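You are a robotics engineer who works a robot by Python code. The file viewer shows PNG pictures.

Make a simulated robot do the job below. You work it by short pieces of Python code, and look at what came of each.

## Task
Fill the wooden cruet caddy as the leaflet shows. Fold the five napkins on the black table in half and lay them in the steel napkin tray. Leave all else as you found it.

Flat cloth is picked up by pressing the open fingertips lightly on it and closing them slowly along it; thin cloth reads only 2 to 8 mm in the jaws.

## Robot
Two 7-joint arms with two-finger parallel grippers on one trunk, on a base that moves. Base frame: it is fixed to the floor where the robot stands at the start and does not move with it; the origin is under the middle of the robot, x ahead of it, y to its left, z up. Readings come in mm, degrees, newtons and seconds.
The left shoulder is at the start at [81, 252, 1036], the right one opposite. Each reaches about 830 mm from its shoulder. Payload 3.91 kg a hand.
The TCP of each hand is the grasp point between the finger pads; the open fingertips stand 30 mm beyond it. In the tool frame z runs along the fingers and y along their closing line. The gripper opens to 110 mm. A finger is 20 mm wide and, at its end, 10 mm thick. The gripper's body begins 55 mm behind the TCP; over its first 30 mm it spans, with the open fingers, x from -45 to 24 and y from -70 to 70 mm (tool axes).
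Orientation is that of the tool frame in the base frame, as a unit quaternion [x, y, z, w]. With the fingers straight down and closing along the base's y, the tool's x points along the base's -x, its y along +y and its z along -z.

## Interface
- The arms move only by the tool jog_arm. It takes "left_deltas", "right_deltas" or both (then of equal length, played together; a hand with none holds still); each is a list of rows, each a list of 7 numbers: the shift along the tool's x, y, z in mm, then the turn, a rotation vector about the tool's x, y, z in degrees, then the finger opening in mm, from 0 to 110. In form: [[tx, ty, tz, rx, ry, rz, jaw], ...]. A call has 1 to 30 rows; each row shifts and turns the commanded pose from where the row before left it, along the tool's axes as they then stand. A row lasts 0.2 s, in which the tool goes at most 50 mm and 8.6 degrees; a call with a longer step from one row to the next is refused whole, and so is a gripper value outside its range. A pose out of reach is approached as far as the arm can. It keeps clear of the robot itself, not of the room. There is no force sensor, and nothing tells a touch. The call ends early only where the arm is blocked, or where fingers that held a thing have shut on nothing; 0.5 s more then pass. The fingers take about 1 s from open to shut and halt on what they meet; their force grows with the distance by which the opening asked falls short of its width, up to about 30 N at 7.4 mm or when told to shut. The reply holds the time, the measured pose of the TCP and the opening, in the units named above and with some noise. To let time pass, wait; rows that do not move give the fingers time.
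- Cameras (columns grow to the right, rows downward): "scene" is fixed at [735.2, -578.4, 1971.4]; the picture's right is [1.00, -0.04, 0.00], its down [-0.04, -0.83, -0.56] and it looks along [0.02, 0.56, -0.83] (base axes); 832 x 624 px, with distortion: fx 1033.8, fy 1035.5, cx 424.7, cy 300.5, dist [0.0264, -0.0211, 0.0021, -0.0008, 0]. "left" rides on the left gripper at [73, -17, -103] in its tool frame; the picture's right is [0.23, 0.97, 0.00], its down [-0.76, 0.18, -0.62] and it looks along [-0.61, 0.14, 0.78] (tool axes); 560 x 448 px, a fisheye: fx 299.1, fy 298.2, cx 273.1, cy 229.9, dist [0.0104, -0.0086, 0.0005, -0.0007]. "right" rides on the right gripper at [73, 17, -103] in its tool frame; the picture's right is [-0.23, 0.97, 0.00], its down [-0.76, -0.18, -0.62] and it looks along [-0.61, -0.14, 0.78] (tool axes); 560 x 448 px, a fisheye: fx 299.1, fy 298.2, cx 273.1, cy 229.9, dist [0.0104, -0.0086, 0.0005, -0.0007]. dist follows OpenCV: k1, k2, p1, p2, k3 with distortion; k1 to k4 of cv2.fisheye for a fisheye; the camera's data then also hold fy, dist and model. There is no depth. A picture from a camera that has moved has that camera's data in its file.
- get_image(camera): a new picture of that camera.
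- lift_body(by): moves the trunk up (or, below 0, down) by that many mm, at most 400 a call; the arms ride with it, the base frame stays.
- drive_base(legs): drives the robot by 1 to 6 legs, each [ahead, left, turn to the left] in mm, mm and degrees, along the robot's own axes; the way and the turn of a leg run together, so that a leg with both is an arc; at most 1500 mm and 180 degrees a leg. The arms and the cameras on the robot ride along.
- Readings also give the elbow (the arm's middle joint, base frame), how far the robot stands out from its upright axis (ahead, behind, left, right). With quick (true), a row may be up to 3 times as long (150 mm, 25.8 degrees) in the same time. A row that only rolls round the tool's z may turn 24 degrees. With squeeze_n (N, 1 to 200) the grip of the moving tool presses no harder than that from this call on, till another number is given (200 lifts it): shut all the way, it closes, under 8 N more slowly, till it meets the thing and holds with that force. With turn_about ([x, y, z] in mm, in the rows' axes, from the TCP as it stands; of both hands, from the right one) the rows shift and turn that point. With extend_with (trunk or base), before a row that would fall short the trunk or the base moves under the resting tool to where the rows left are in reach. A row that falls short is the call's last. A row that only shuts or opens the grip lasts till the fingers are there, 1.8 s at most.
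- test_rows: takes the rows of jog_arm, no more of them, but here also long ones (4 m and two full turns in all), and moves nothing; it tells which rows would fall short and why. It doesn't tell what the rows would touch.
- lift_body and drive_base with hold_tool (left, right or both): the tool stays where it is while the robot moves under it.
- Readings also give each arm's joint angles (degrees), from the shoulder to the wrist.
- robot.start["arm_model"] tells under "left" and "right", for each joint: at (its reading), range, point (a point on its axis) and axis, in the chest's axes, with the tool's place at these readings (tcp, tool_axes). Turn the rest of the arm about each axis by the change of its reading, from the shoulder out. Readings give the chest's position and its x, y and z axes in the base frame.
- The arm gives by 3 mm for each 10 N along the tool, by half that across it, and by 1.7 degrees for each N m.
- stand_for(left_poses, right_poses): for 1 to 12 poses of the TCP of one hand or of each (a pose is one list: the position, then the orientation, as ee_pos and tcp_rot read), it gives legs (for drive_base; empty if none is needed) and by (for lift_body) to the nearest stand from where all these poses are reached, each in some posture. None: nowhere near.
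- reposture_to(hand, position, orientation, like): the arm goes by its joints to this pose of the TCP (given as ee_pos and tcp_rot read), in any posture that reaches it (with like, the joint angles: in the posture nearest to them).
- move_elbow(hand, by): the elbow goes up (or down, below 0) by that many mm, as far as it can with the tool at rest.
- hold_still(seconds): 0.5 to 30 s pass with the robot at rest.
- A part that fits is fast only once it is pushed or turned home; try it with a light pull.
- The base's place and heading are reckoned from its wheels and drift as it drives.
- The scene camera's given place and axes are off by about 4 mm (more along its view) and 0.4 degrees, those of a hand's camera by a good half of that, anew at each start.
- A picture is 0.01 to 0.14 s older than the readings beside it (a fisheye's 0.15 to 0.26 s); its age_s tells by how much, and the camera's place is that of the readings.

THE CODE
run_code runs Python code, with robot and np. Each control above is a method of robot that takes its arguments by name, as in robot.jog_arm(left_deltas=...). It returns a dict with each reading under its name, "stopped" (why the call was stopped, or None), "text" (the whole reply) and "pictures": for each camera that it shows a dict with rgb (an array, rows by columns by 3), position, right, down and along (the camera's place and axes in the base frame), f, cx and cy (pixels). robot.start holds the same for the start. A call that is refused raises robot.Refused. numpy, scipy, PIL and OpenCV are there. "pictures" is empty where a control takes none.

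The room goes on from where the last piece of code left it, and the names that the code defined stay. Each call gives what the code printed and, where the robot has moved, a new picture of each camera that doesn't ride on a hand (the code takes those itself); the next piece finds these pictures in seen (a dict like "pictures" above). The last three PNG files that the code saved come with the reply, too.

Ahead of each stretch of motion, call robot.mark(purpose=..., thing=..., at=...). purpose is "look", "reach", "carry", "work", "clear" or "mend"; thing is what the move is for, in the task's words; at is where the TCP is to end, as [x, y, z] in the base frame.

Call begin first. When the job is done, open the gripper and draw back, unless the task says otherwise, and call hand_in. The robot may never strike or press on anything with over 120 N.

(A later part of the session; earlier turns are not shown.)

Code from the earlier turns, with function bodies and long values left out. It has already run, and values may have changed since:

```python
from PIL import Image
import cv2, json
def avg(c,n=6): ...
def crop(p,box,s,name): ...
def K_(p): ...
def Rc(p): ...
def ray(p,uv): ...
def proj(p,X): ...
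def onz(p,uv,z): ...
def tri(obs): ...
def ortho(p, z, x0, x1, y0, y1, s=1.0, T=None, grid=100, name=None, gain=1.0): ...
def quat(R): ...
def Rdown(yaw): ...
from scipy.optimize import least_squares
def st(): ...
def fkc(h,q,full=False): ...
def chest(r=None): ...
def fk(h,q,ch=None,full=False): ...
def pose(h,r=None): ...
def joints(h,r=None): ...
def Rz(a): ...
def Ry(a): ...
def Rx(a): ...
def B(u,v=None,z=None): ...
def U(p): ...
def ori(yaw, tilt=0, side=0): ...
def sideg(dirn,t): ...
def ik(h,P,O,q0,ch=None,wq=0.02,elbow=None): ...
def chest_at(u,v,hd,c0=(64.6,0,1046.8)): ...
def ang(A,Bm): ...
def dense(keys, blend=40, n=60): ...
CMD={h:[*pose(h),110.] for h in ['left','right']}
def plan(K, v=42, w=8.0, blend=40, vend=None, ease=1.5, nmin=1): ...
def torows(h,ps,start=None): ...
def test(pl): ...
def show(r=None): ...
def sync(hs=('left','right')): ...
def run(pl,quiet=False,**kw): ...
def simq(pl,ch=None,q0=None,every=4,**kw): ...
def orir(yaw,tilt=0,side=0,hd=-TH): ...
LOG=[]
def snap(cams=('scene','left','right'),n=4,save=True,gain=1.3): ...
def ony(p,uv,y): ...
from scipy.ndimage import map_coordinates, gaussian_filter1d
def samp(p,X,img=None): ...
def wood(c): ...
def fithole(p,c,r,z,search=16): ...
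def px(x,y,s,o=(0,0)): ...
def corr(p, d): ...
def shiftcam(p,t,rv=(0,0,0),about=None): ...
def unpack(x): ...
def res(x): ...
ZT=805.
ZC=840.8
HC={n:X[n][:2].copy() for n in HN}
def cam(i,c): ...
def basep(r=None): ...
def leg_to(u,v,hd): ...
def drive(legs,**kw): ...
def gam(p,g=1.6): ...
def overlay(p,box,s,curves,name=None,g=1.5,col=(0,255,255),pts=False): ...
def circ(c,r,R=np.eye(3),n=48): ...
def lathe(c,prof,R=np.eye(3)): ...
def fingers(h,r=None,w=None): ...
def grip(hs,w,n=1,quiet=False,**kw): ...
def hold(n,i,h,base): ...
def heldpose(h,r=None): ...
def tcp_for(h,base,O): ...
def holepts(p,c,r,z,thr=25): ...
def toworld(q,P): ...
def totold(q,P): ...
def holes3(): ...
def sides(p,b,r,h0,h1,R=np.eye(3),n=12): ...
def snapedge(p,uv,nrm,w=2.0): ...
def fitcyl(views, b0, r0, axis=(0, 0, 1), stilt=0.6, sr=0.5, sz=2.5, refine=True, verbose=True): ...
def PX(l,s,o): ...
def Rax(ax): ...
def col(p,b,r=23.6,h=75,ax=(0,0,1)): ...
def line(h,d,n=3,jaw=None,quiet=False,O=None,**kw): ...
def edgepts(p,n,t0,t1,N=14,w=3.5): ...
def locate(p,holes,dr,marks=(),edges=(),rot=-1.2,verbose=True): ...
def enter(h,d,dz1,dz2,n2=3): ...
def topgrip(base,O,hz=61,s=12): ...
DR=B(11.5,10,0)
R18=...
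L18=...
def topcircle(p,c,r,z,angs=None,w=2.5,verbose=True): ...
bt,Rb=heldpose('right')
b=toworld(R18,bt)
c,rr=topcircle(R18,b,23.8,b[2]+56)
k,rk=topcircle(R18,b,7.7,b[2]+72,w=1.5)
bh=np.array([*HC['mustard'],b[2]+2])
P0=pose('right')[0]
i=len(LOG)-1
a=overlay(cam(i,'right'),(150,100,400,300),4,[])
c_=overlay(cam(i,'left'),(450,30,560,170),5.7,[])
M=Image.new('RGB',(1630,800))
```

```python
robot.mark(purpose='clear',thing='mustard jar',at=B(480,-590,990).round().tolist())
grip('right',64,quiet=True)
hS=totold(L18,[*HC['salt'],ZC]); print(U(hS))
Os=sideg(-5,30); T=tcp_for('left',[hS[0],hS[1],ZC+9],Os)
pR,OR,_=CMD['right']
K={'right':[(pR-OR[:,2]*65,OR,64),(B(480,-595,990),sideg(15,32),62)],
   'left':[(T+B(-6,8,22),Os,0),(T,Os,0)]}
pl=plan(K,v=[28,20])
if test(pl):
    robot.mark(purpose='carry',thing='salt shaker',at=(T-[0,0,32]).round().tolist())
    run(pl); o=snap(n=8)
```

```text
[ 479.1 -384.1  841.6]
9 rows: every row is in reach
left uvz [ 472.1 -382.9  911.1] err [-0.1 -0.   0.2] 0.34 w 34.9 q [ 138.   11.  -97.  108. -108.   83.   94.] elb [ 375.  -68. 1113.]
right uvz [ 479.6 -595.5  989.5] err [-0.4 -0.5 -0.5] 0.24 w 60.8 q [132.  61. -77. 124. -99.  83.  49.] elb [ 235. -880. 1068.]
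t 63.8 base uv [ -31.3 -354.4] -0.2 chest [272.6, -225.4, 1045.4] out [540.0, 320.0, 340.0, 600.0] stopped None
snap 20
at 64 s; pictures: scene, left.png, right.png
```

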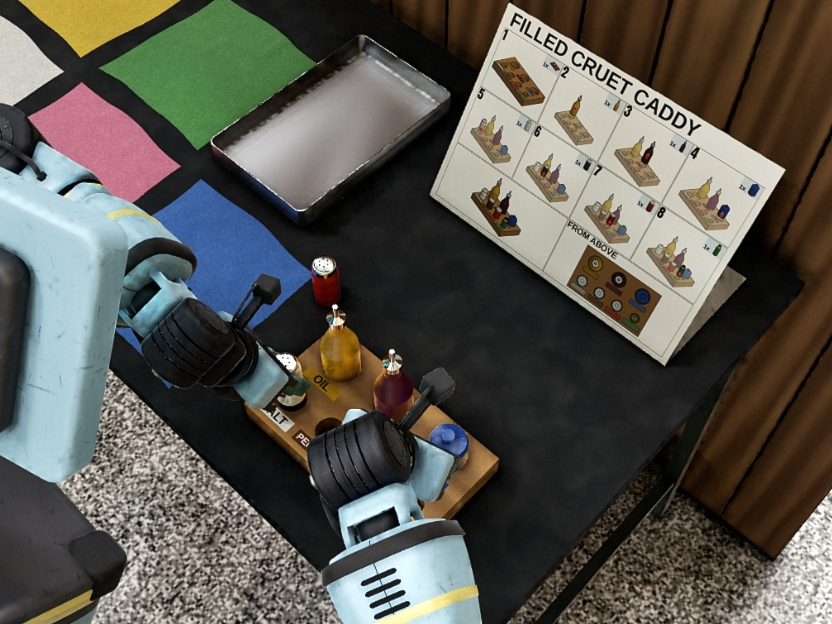

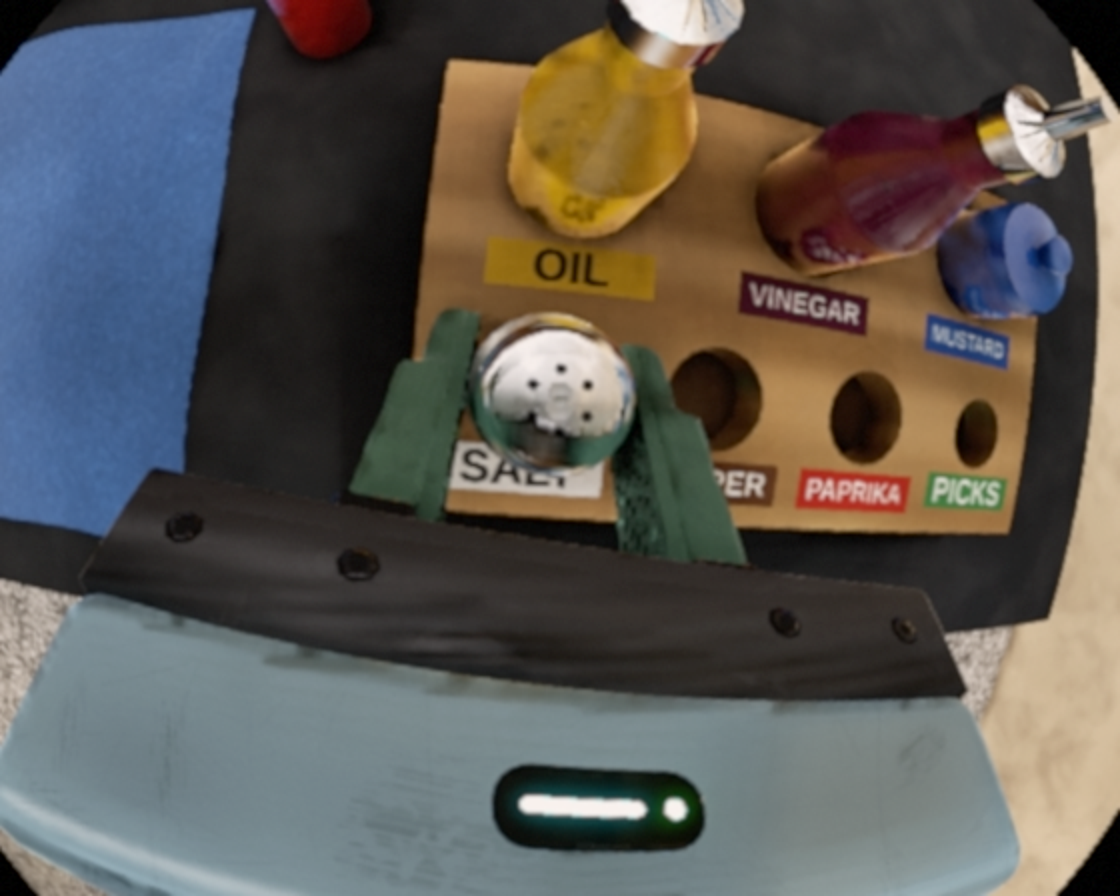

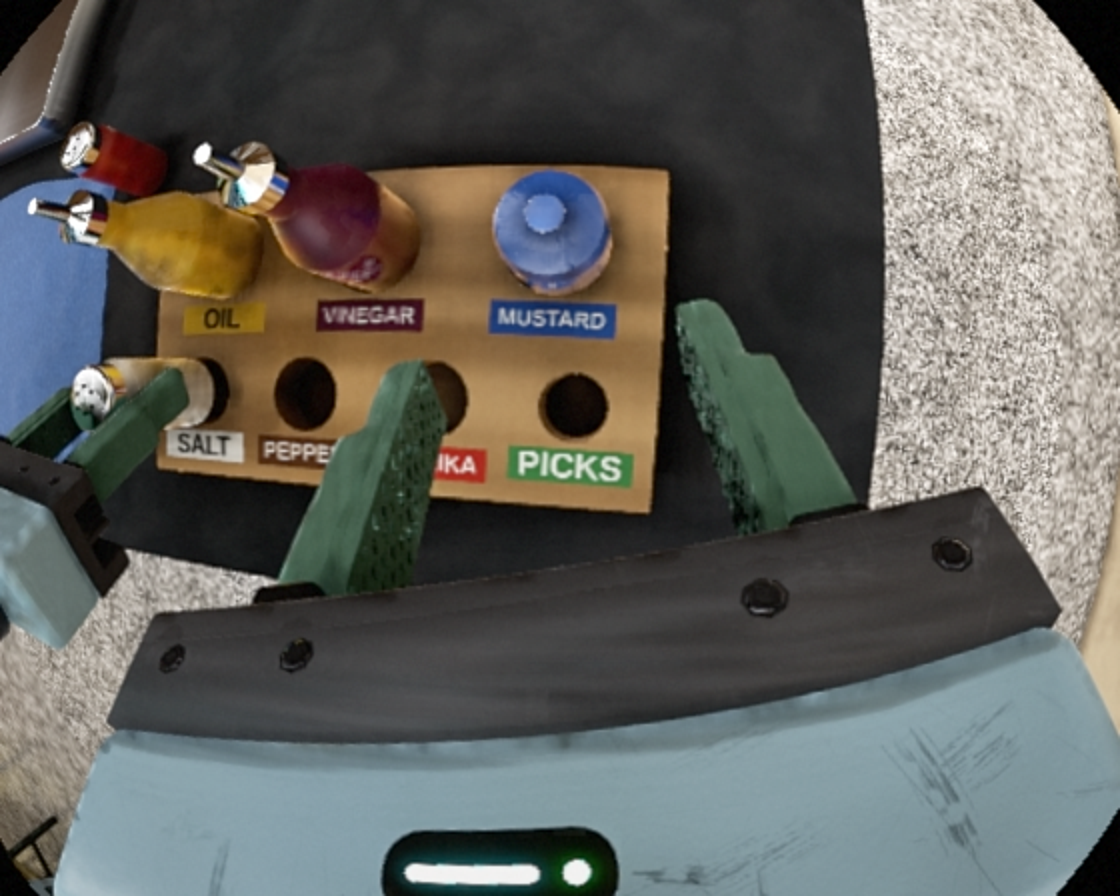

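```python
L20=locate(cam(20,'left'),['pepper','paprika','picks'],DR,[],[('far',.02,.1),('far',.35,.45),('right',.5,.95),('left',.5,.95),('near',.05,.55),('near',.78,.97)])
R20=locate(cam(20,'right'),['pepper','paprika','picks'],DR,[],[('far',.6,.97),('right',.05,.95),('near',.03,.35),('near',.7,.97)])
S20=cam(20,'scene')
bt,Rb=heldpose('left'); b=toworld(L20,bt); print('via L',U(b),'via R',U(toworld(R20,bt)),'hole',U([*HC['salt'],ZC]))
def dots(p,c,z,rad=6.3):
    # centre of the six dark holes in a shaker's cap
    best=None; a=np.radians(np.arange(6)*60)
    img=cv2.GaussianBlur(p['rgb'].astype(np.float32),(0,0),1.0)-cv2.GaussianBlur(p['rgb'].astype(np.float32),(0,0),3.0)
    def sc(x):
        X=np.c_[x[0]+x[3]*np.cos(a+x[2]),x[1]+x[3]*np.sin(a+x[2]),np.full(6,z)]; return np.sort(samp(p,X,img).mean(1))[:5].sum()
    from scipy.optimize import minimize
    G=[(c[0]+i,c[1]+j,t,rad) for i in np.arange(-3,3.1,.6) for j in np.arange(-3,3.1,.6) for t in np.radians(np.arange(0,60,7.5))]
    x=min(G,key=sc); x=minimize(sc,x,method='Nelder-Mead',options=dict(initial_simplex=np.array([x]+[np.array(x)+d for d in np.diag([.3,.3,.05,.2])]))).x
    print('dots',U([*x[:2],z]).round(2).tolist(),'rad',round(x[3],2)); return np.r_[x[:2],z],np.c_[x[0]+x[3]*np.cos(a+x[2]),x[1]+x[3]*np.sin(a+x[2]),np.full(6,z)]
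c,D6=dots(L20,b,b[2]+78.5); c2,r2=topcircle(L20,b,18,b[2]+62,w=1.5)
overlay(L20,(190,100,400,280),6,holes3()+[d[None] for d in D6]+[circ(c2,r2)],'a.png')
bh=np.array([*HC['salt'],b[2]+2])
overlay(R20,(25,160,135,245),11,holes3()+col(R20,bh,17.9,60)+[bh[None]+[0,0,76.5]],'b.png')
overlay(S20,(260,340,330,420),12,holes3()+col(S20,bh,17.9,60)+[bh[None]+[0,0,76.5]],'c.png')
```

```text
cam shift uv [-14.11, -7.73, -0.2] rot [0.1, 0.3, -1.41] bias -0.2 {'pepper': 41, 'paprika': 58, 'picks': 56, 'far': 14, 'right': 14, 'left': 14, 'near': 13} rms 0.46
cam shift uv [-11.53, -8.71, -0.03] rot [-0.45, -0.25, -1.41] bias -0.15 {'pepper': 60, 'paprika': 26, 'picks': 56, 'far': 14, 'right': 14, 'near': 14} rms 0.69
via L [ 467.5 -390.1  850.5] via R [ 470.  -391.   849.3] hole [ 467.6 -390.   840.8]
dots [466.95, -390.31, 928.99] rad 6.0
circle [467.5, -389.49, 912.49] r 17.27 n 68 mad 0.25
at 64 s; pictures: a.png, b.png, c.png
```

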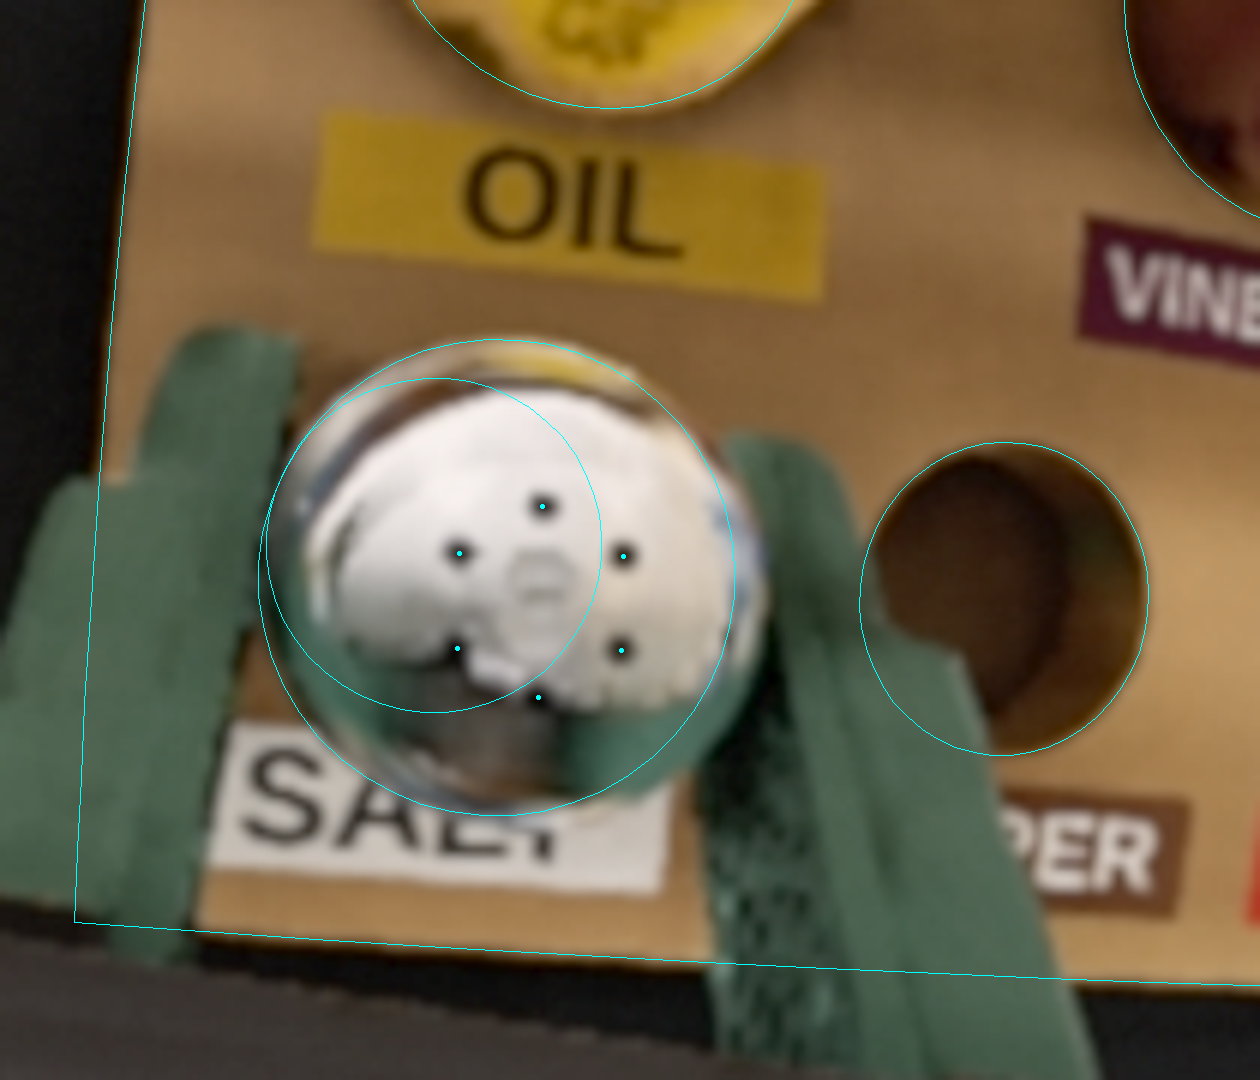

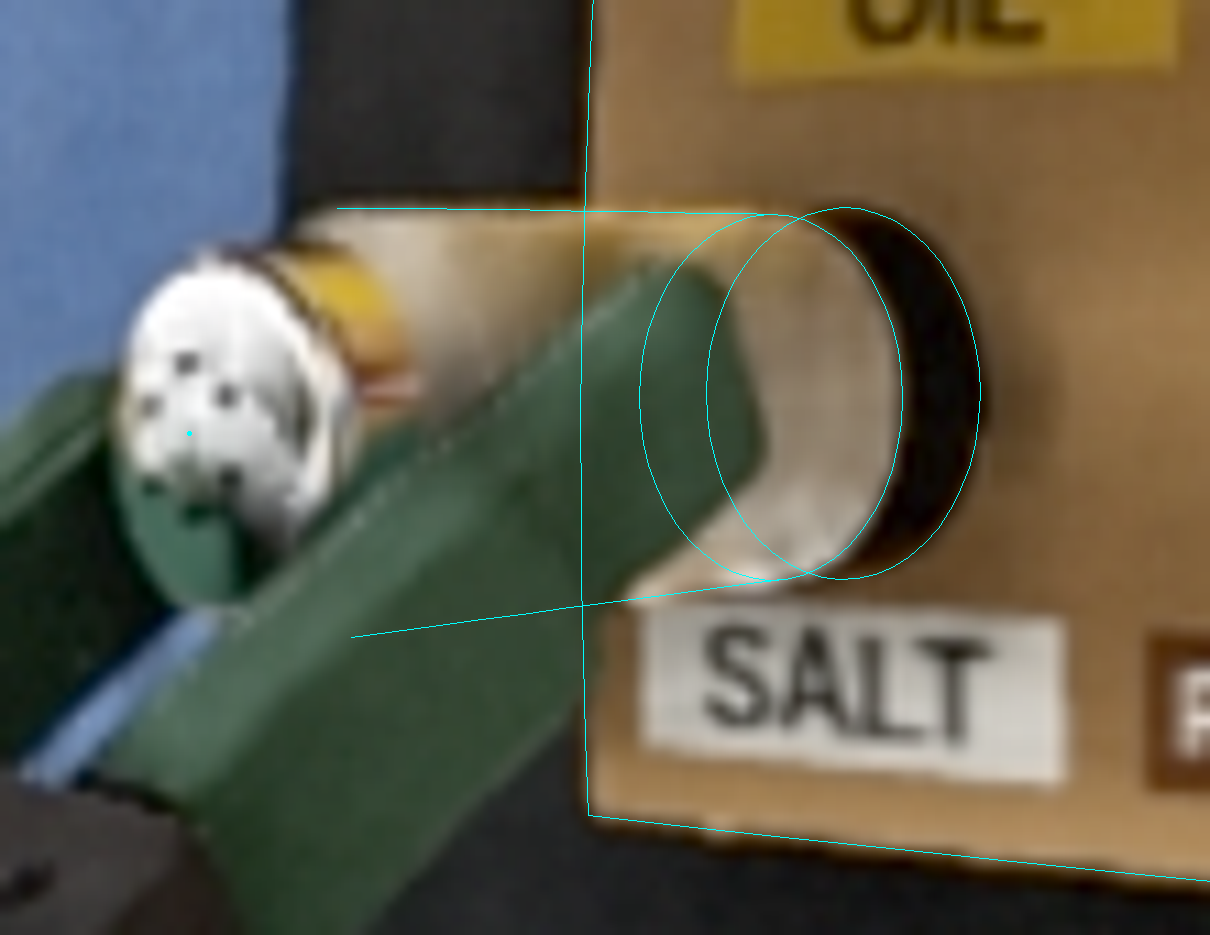

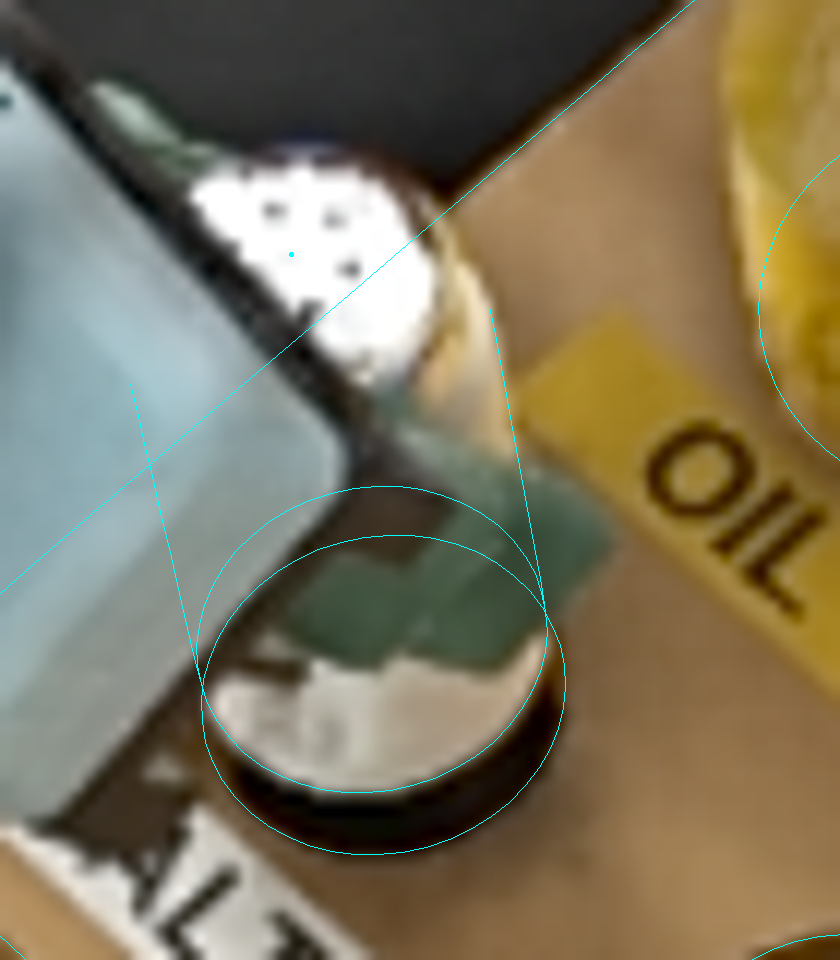

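```python
def seat(h,d,zb,floor=816.3):
    # zb: present height of the thing's bottom (world)
    e0=(pose(h)[0]-CMD[h][0])[2]
    enter(h,d,zb-ZC-3,10); e1=(pose(h)[0]-CMD[h][0])[2]
    if e1-e0>1.2: print('caught on the rim?',e1-e0); return False
    line(h,[0,0,-(ZC-7-floor)],4); print('floor push',(pose(h)[0]-CMD[h][0])[2]-e0); return True
seat('left',B(.3,.2,0),b[2]); o=snap(cams=('left','right'),save=False); i=len(LOG)-1
a=overlay(cam(i,'left'),(150,100,400,300),4,[]); c_=overlay(cam(i,'right'),(10,140,170,280),5,[])
M=Image.new('RGB',(1800,800)); M.paste(a,(0,0)); M.paste(c_,(1000,0)); M.save('a.png')
```

```text
left uvz [ 472.1 -382.5  893.6] err [-0.4  0.2 -0.6] 0.23 w 34.9 q [ 136.   11.  -98.  108. -110.   82.   95.] elb [ 377.  -69. 1103.]
right uvz [ 479.7 -595.4  989.4] err [-0.3 -0.4 -0.6] 0.12 w 60.8 q [132.  61. -77. 124. -99.  83.  49.] elb [ 235. -880. 1068.]
t 65.1 base uv [ -31.3 -354.4] -0.2 chest [272.6, -225.4, 1045.4] out [540.0, 320.0, 340.0, 600.0] stopped None
left uvz [ 471.4 -382.8  877.5] err [-1.2 -0.2  0.8] 0.23 w 34.9 q [ 135.   10. -100.  108. -112.   81.   96.] elb [ 379.  -70. 1098.]
right uvz [ 479.5 -595.3  989.2] err [-0.5 -0.3 -0.8] 0.24 w 60.8 q [ 131.   61.  -77.  124. -100.   83.   49.] elb [ 235. -880. 1070.]
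t 66.4 base uv [ -31.3 -354.4] -0.2 chest [272.1, -225.7, 1049.1] out [540.0, 320.0, 340.0, 600.0] stopped None
floor push 0.590784158617339
snap 21
at 66 s; pictures: scene, a.png
```

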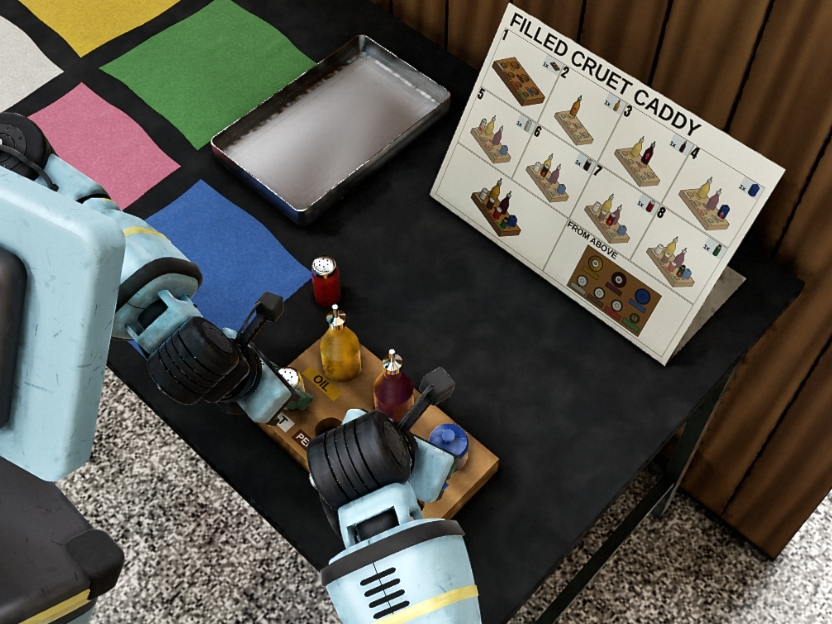

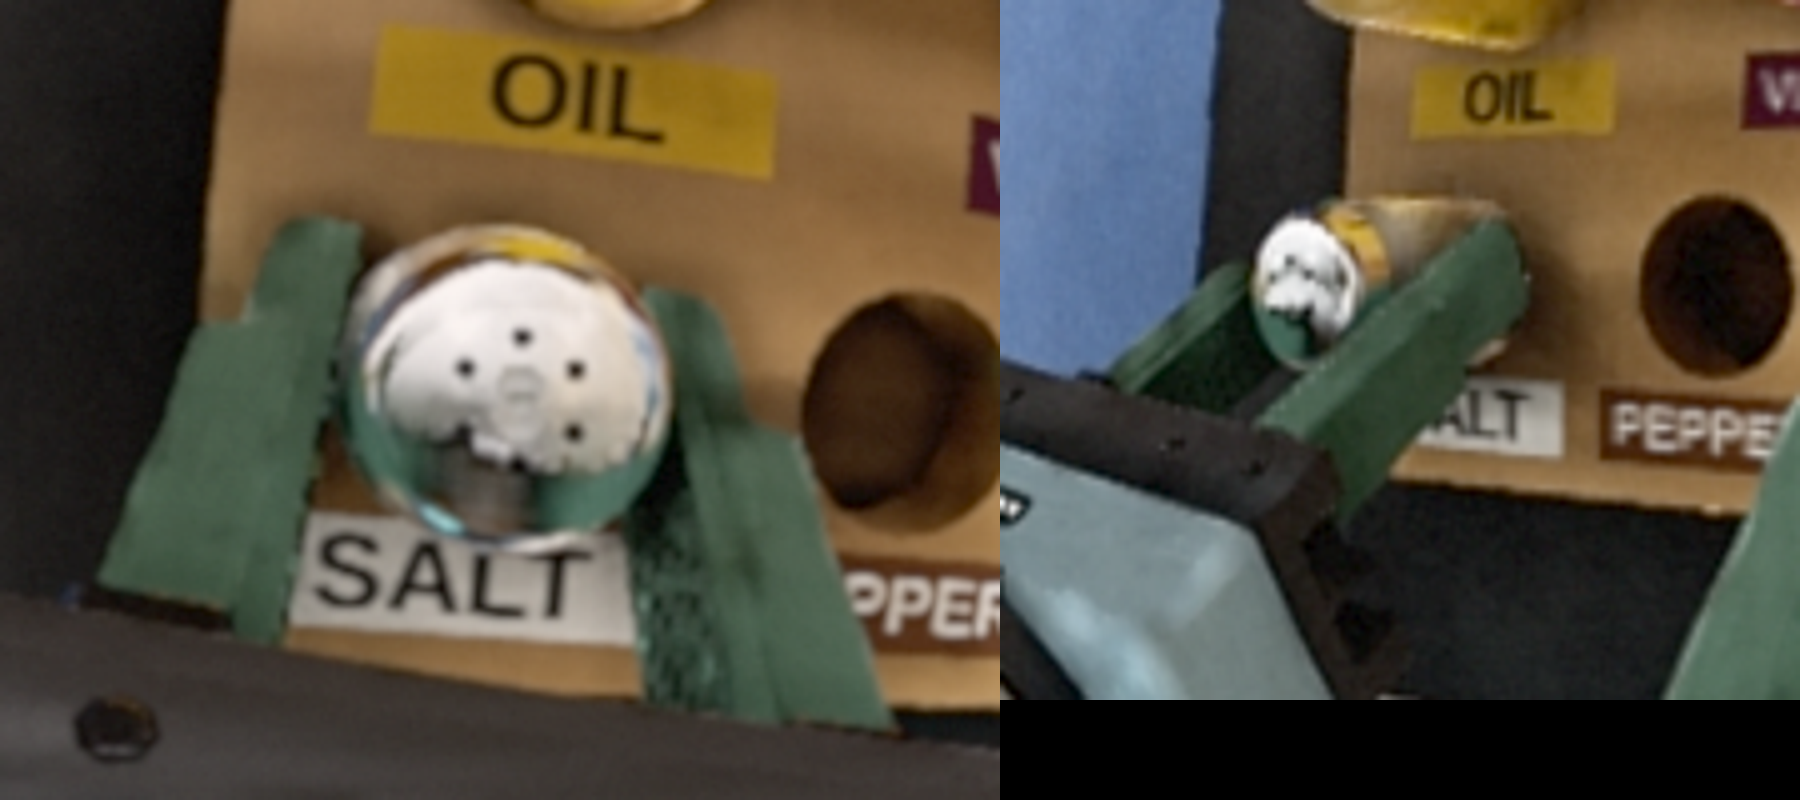

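```python
robot.mark(purpose='clear',thing='salt shaker',at=B(420,-265,1000).round().tolist())
grip('left',52,quiet=True)
pL,OL,_=CMD['left']; pR,OR,_=CMD['right']
K={'left':[(pL-OL[:,2]*70,OL,52),(B(425,-270,1000),sideg(0,22),60)],
   'right':[(B(495,-575,1020),sideg(15,35),62),(B(520,-540,1045),sideg(15,40),62)]}
pl=plan(K,v=[26,40])
if test(pl): run(pl)
print(leg_to(178,385,0))
```

```text
8 rows: every row is in reach
left uvz [ 425.3 -270.3  999.3] err [ 0.3 -0.3 -0.7] 0.21 w 59.0 q [146.  29. -87. 120. -89.  93.  90.] elb [ 334.   37. 1152.]
right uvz [ 520.  -540.3 1045.1] err [-0.  -0.3  0.1] 0.3 w 60.8 q [ 135.   49.  -75.  117. -104.   84.   53.] elb [ 282. -838. 1091.]
t 69.5 base uv [ -31.3 -354.4] -0.2 chest [272.2, -225.7, 1047.9] out [590.0, 320.0, 450.0, 560.0] stopped None
[208.0, 739.7, 0.2]
at 70 s; pictures: scene
```

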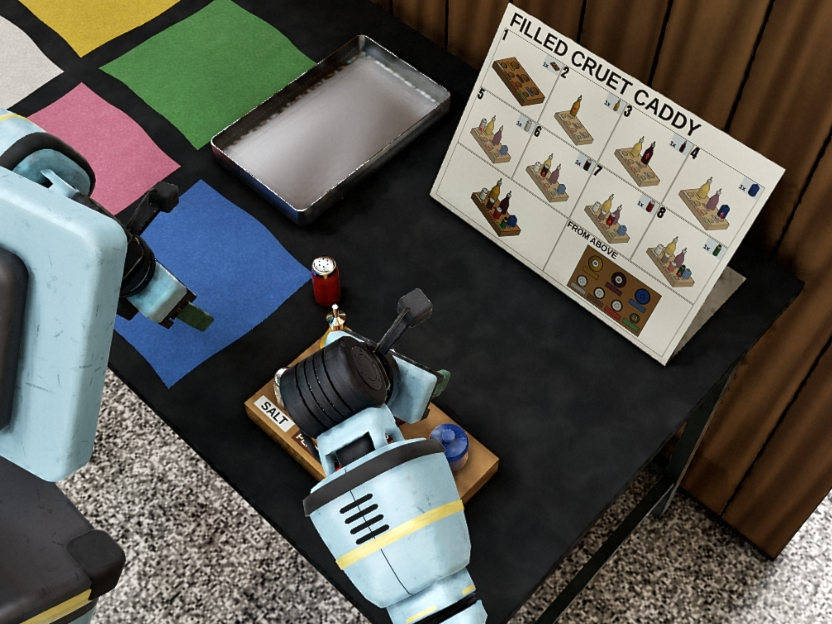

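```python
robot.mark(purpose='reach',thing='pepper shaker and picks holder',at=B(730,200,1045).round().tolist())
drive([leg_to(172,385,1.2)]); o=snap()
```

```text
left uvz [630.9 492.7 999.7] err [0. 0. 0.] 0.0 w 59.0 q [146.  29. -87. 120. -89.  93.  90.] elb [ 533.  797. 1152.]
right uvz [ 732.   225.1 1045. ] err [0. 0. 0.] 0.0 w 60.8 q [ 135.   49.  -75.  117. -104.   84.   53.] elb [ 502.  -78. 1091.]
t 76.5 base uv [172.8 403.8] 1.2 chest [-111.3, 455.7, 1047.7] out [590.0, 320.0, 450.0, 560.0] stopped None
snap 22
at 76 s; pictures: scene, left.png, right.png
```

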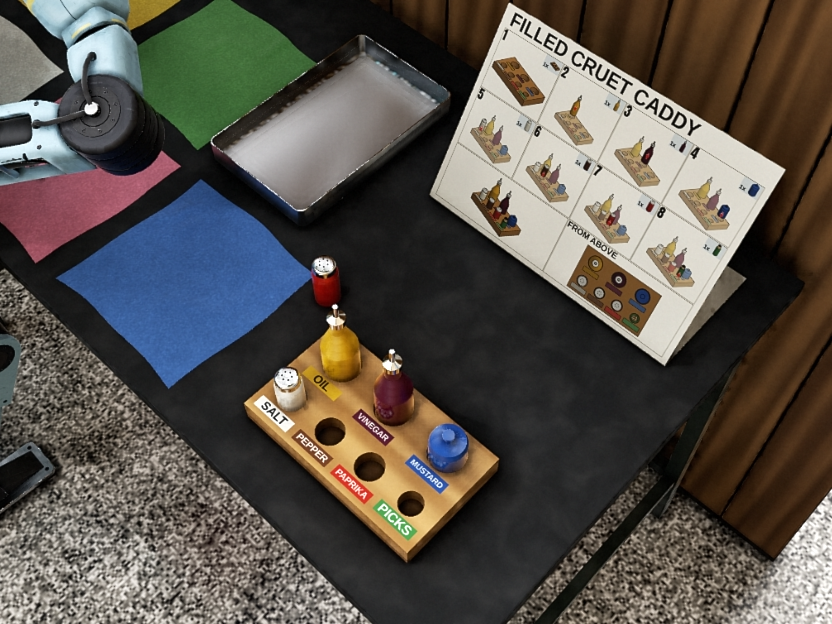

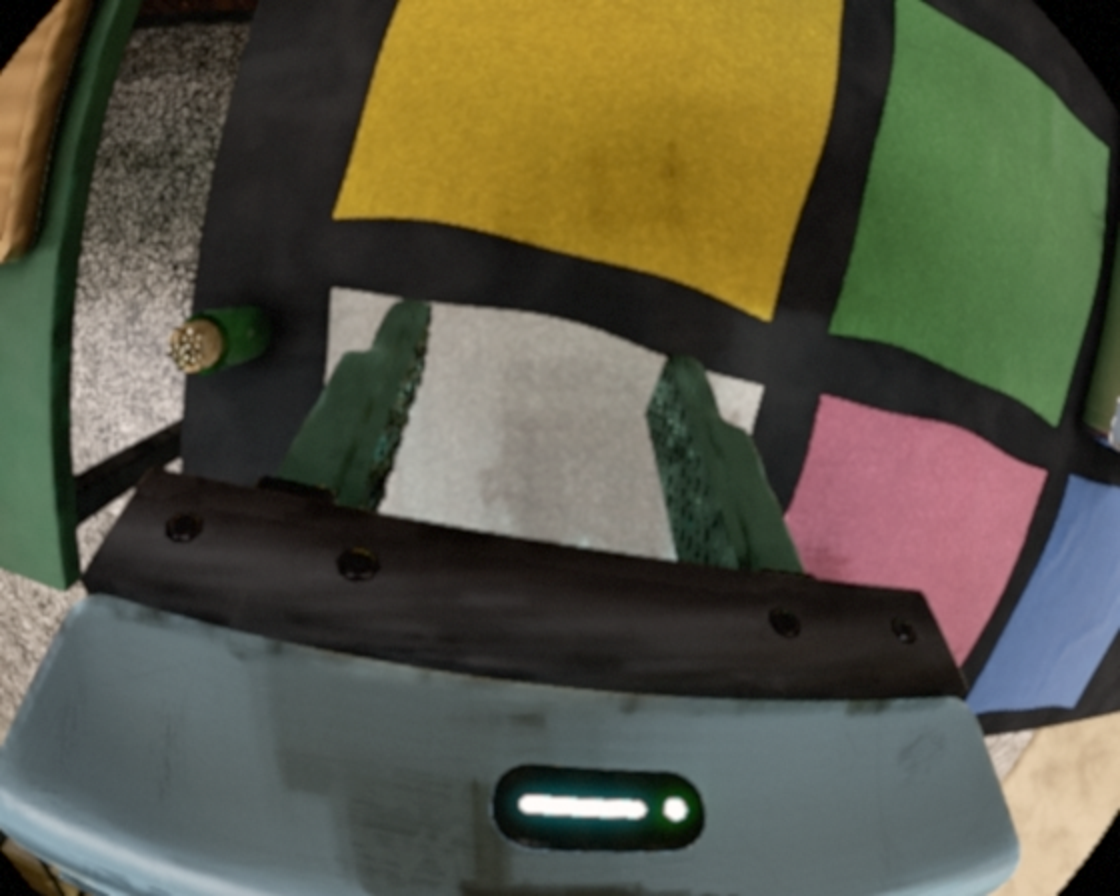

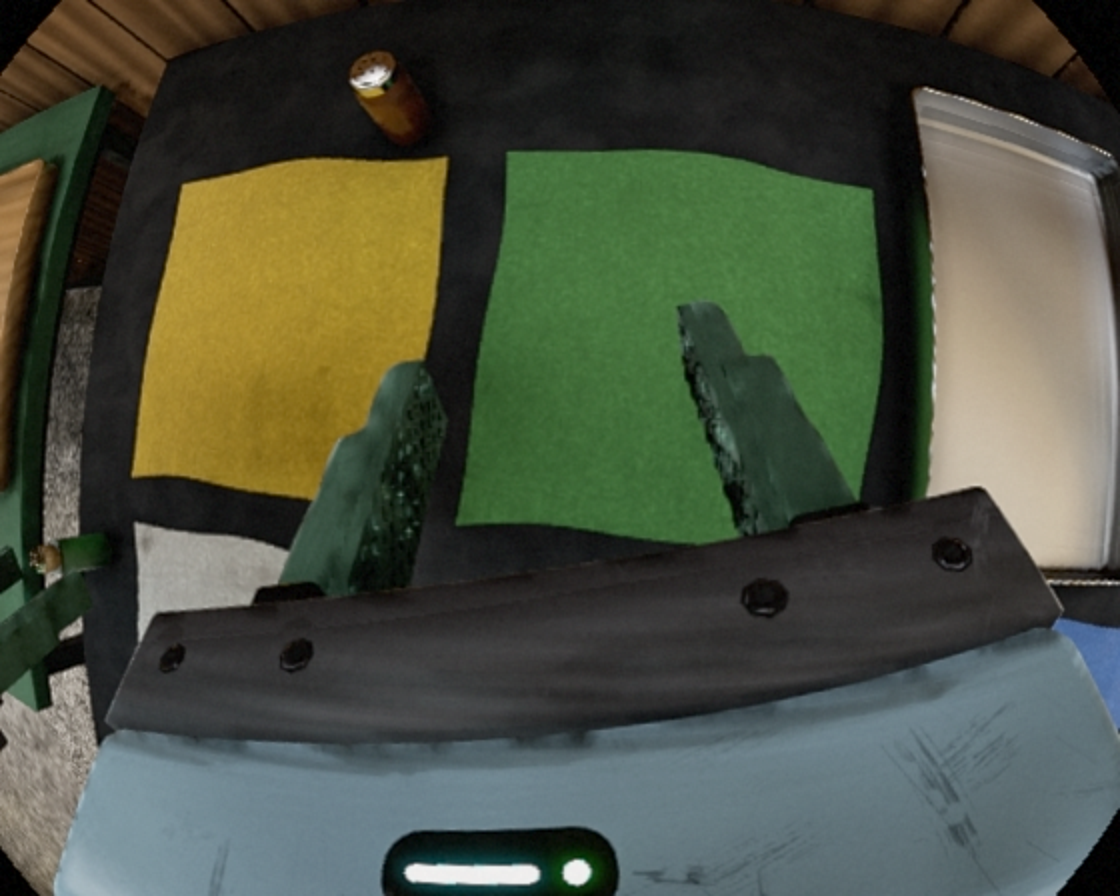

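```python
L22,R22=cam(22,'left'),cam(22,'right')
for n,a,b_ in [('yNL',(333,218),(132,476)),('wFL',(331,287),(135,521)),('gNL',(830,333),(456,525)),('gFR',(1108,147),(872,190)),('green table NR',(65,588),(32,708)),('board NR',(22,255),(6,485)),('picks top',(188,348),(38,560))]:
    Xp,e=tri([(L22,px(*a,2)),(R22,px(*b_,2))]); print(n,U(Xp),e)
print('pepper',U(onz(R22,px(371,68,2),ZT+79)))
a=overlay(L22,(70,135,150,205),11,[],g=1.7); c_=overlay(R22,(0,250,70,310),12,[],g=1.9)
M=Image.new('RGB',(1720,770)); M.paste(a,(0,0)); M.paste(c_,(880,0)); M.save('a.png')
Image.fromarray(np.vstack([np.array(ortho(p,ZT,330,1120,-300,850,1,T=B,gain=1.5).rotate(90,expand=True)) for p in (L22,R22)])).save('b.png')
```

```text
yNL [676.4 600.6 811.8] [0.4 0.4]
wFL [640.  594.2 811.5] [0.4 0.4]
gNL [680.4 314.2 810.8] [1. 1.]
gFR [928.3  67.  813.7] [2.6 2.6]
green table NR [412.9 769.9 824.6] [2.7 2.7]
board NR [637.6 819.1 812.4] [1.9 1.9]
picks top [608.4 634.9 887.2] [1.1 1.1]
pepper [[954.9 385.8 884. ]]
at 76 s; pictures: a.png, b.png
```

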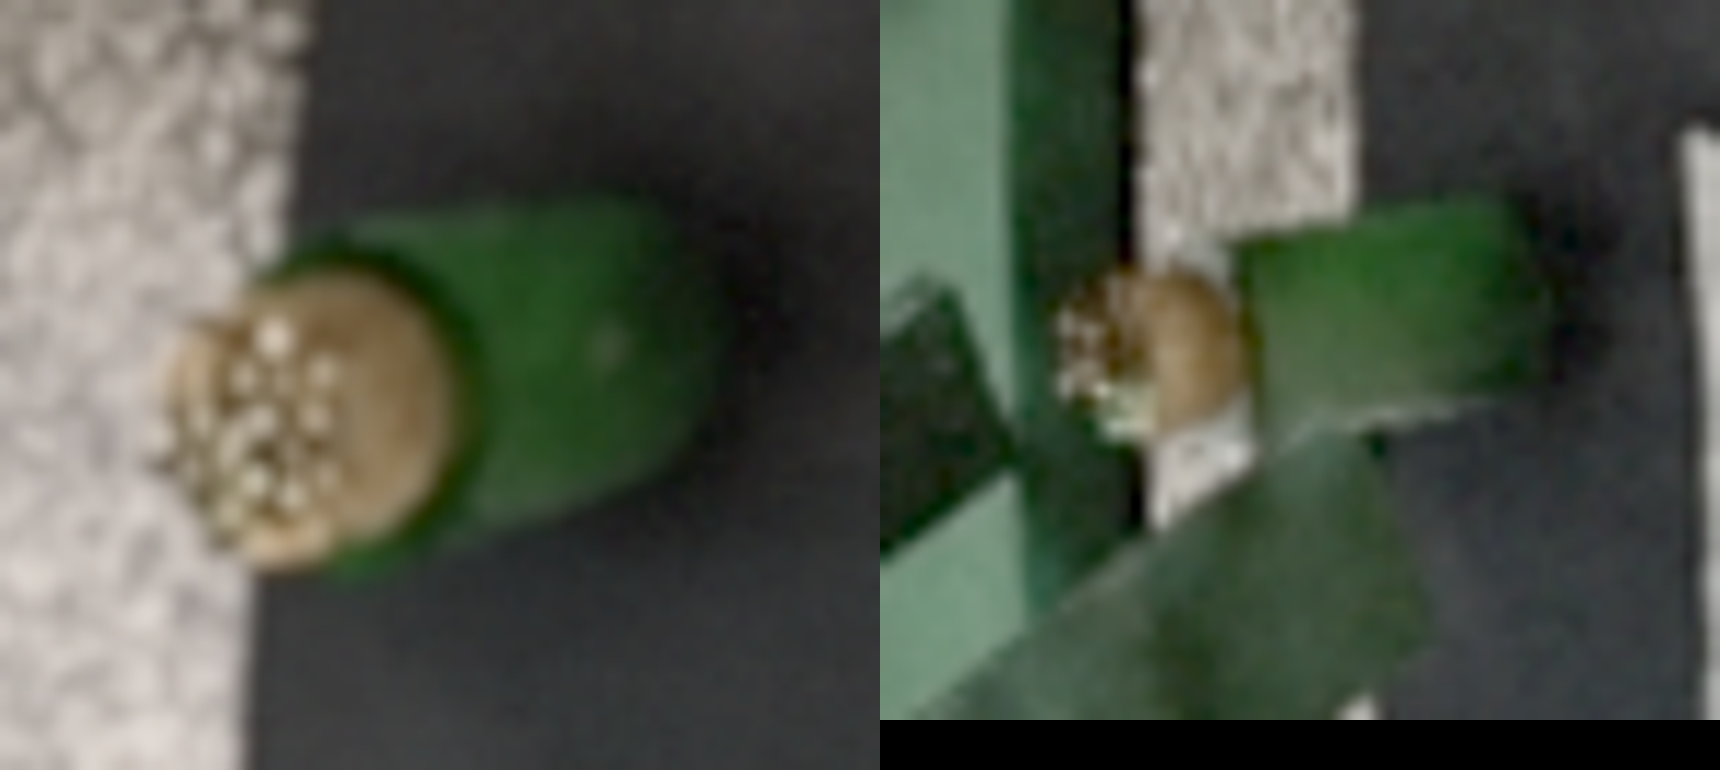

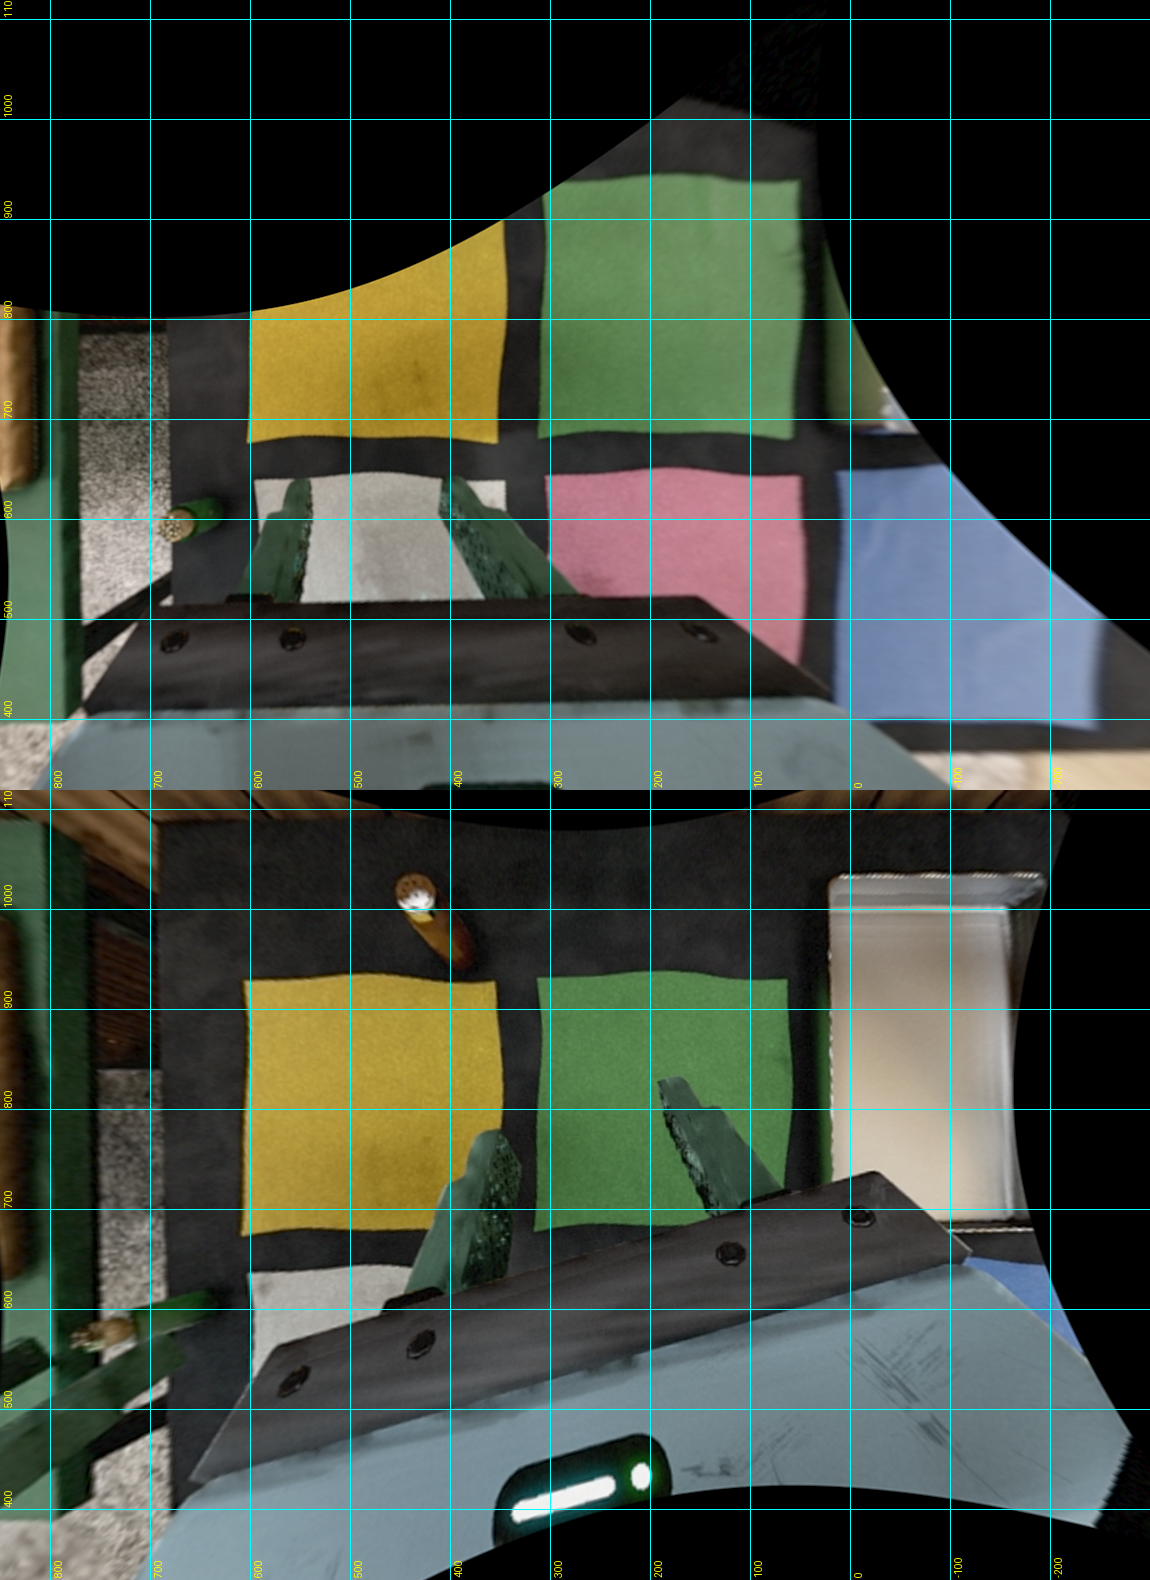

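```python
PCK=[(2,15),(60,15),(72,12)]
pck=B(607,641,ZT); pep=B(954.9,385.8,ZT)
Ok=sideg(12,20); Gk=topgrip(pck,Ok,hz=62,s=12); prek=Gk-Ok[:,2]*75
Oe=sideg(18,40); Ge=topgrip(pep,Oe,hz=60,s=12); pree=Ge-Oe[:,2]*70
pl=plan({'left':[(prek+B(-5,-30,35),Ok,58),(prek,Ok,56),(Gk,Ok,50)],'right':[(pree+B(-45,-25,45),Oe,62),(pree,Oe,60),(Ge,Oe,54)]},v=[40,26,22]); ok=test(pl); simq(pl)
```

```text
13 rows: every row is in reach
left 0 [627. 500. 998.] [146.  31. -87. 121. -88.  93.  91.] 0.0 elb [ 529.  804. 1151.]
left 4 [584. 584. 977.] [146.  46. -88. 135. -87.  95.  97.] 0.0 elb [ 482.  878. 1133.]
left 8 [582. 633. 928.] [141.  57. -92. 140. -95.  92.  94.] 0.0 elb [ 447.  920. 1096.]
left 12 [603. 640. 867.] [ 133.   57.  -98.  138. -107.   87.   92.] 0.0 elb [ 451.  922. 1066.]
right 0 [ 740.  232. 1040.] [ 134.   48.  -75.  116. -105.   83.   53.] 0.0 elb [ 508.  -72. 1089.]
right 4 [837. 323. 978.] [ 128.   29.  -81.   93. -115.   74.   50.] 0.0 elb [ 571.   22. 1065.]
right 8 [908. 370. 913.] [ 123.   16.  -84.   70. -119.   64.   43.] 0.0 elb [ 594.   97. 1035.]
right 12 [948. 383. 865.] [ 119.    7.  -85.   53. -118.   56.   35.] 0.0 elb [ 597.  145. 1011.]
at 76 s; pictures: scene
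```

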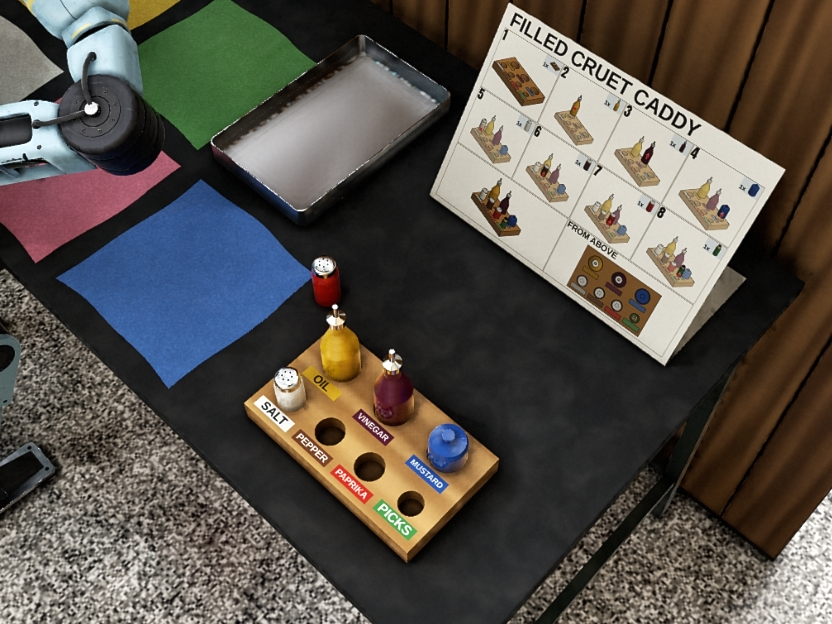

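```python
robot.mark(purpose='reach',thing='pepper shaker and picks holder',at=Ge.round().tolist())
pl=plan({'left':[(B(590,570,985),sideg(8,21),58),(prek+B(-3,-15,30),Ok,56)],'right':[(pree+B(-45,-25,45),Oe,62),(pree,Oe,60)]},v=[40,28])
run(pl); o=snap()
```

```text
left uvz [574.9 620.  967.8] err [0.  0.1 0.3] 0.34 w 55.8 q [145.  53. -88. 139. -88.  95.  95.] elb [ 455.  908. 1117.]
right uvz [905.7 370.1 918.5] err [ 0.9  0.6 -0.1] 0.23 w 60.8 q [ 123.   16.  -84.   71. -118.   64.   43.] elb [ 594.   95. 1037.]
t 78.7 base uv [172.8 403.9] 1.2 chest [-111.5, 456.1, 1047.7] out [760.0, 320.0, 570.0, 380.0] stopped None
snap 23
at 79 s; pictures: scene, left.png, right.png
```

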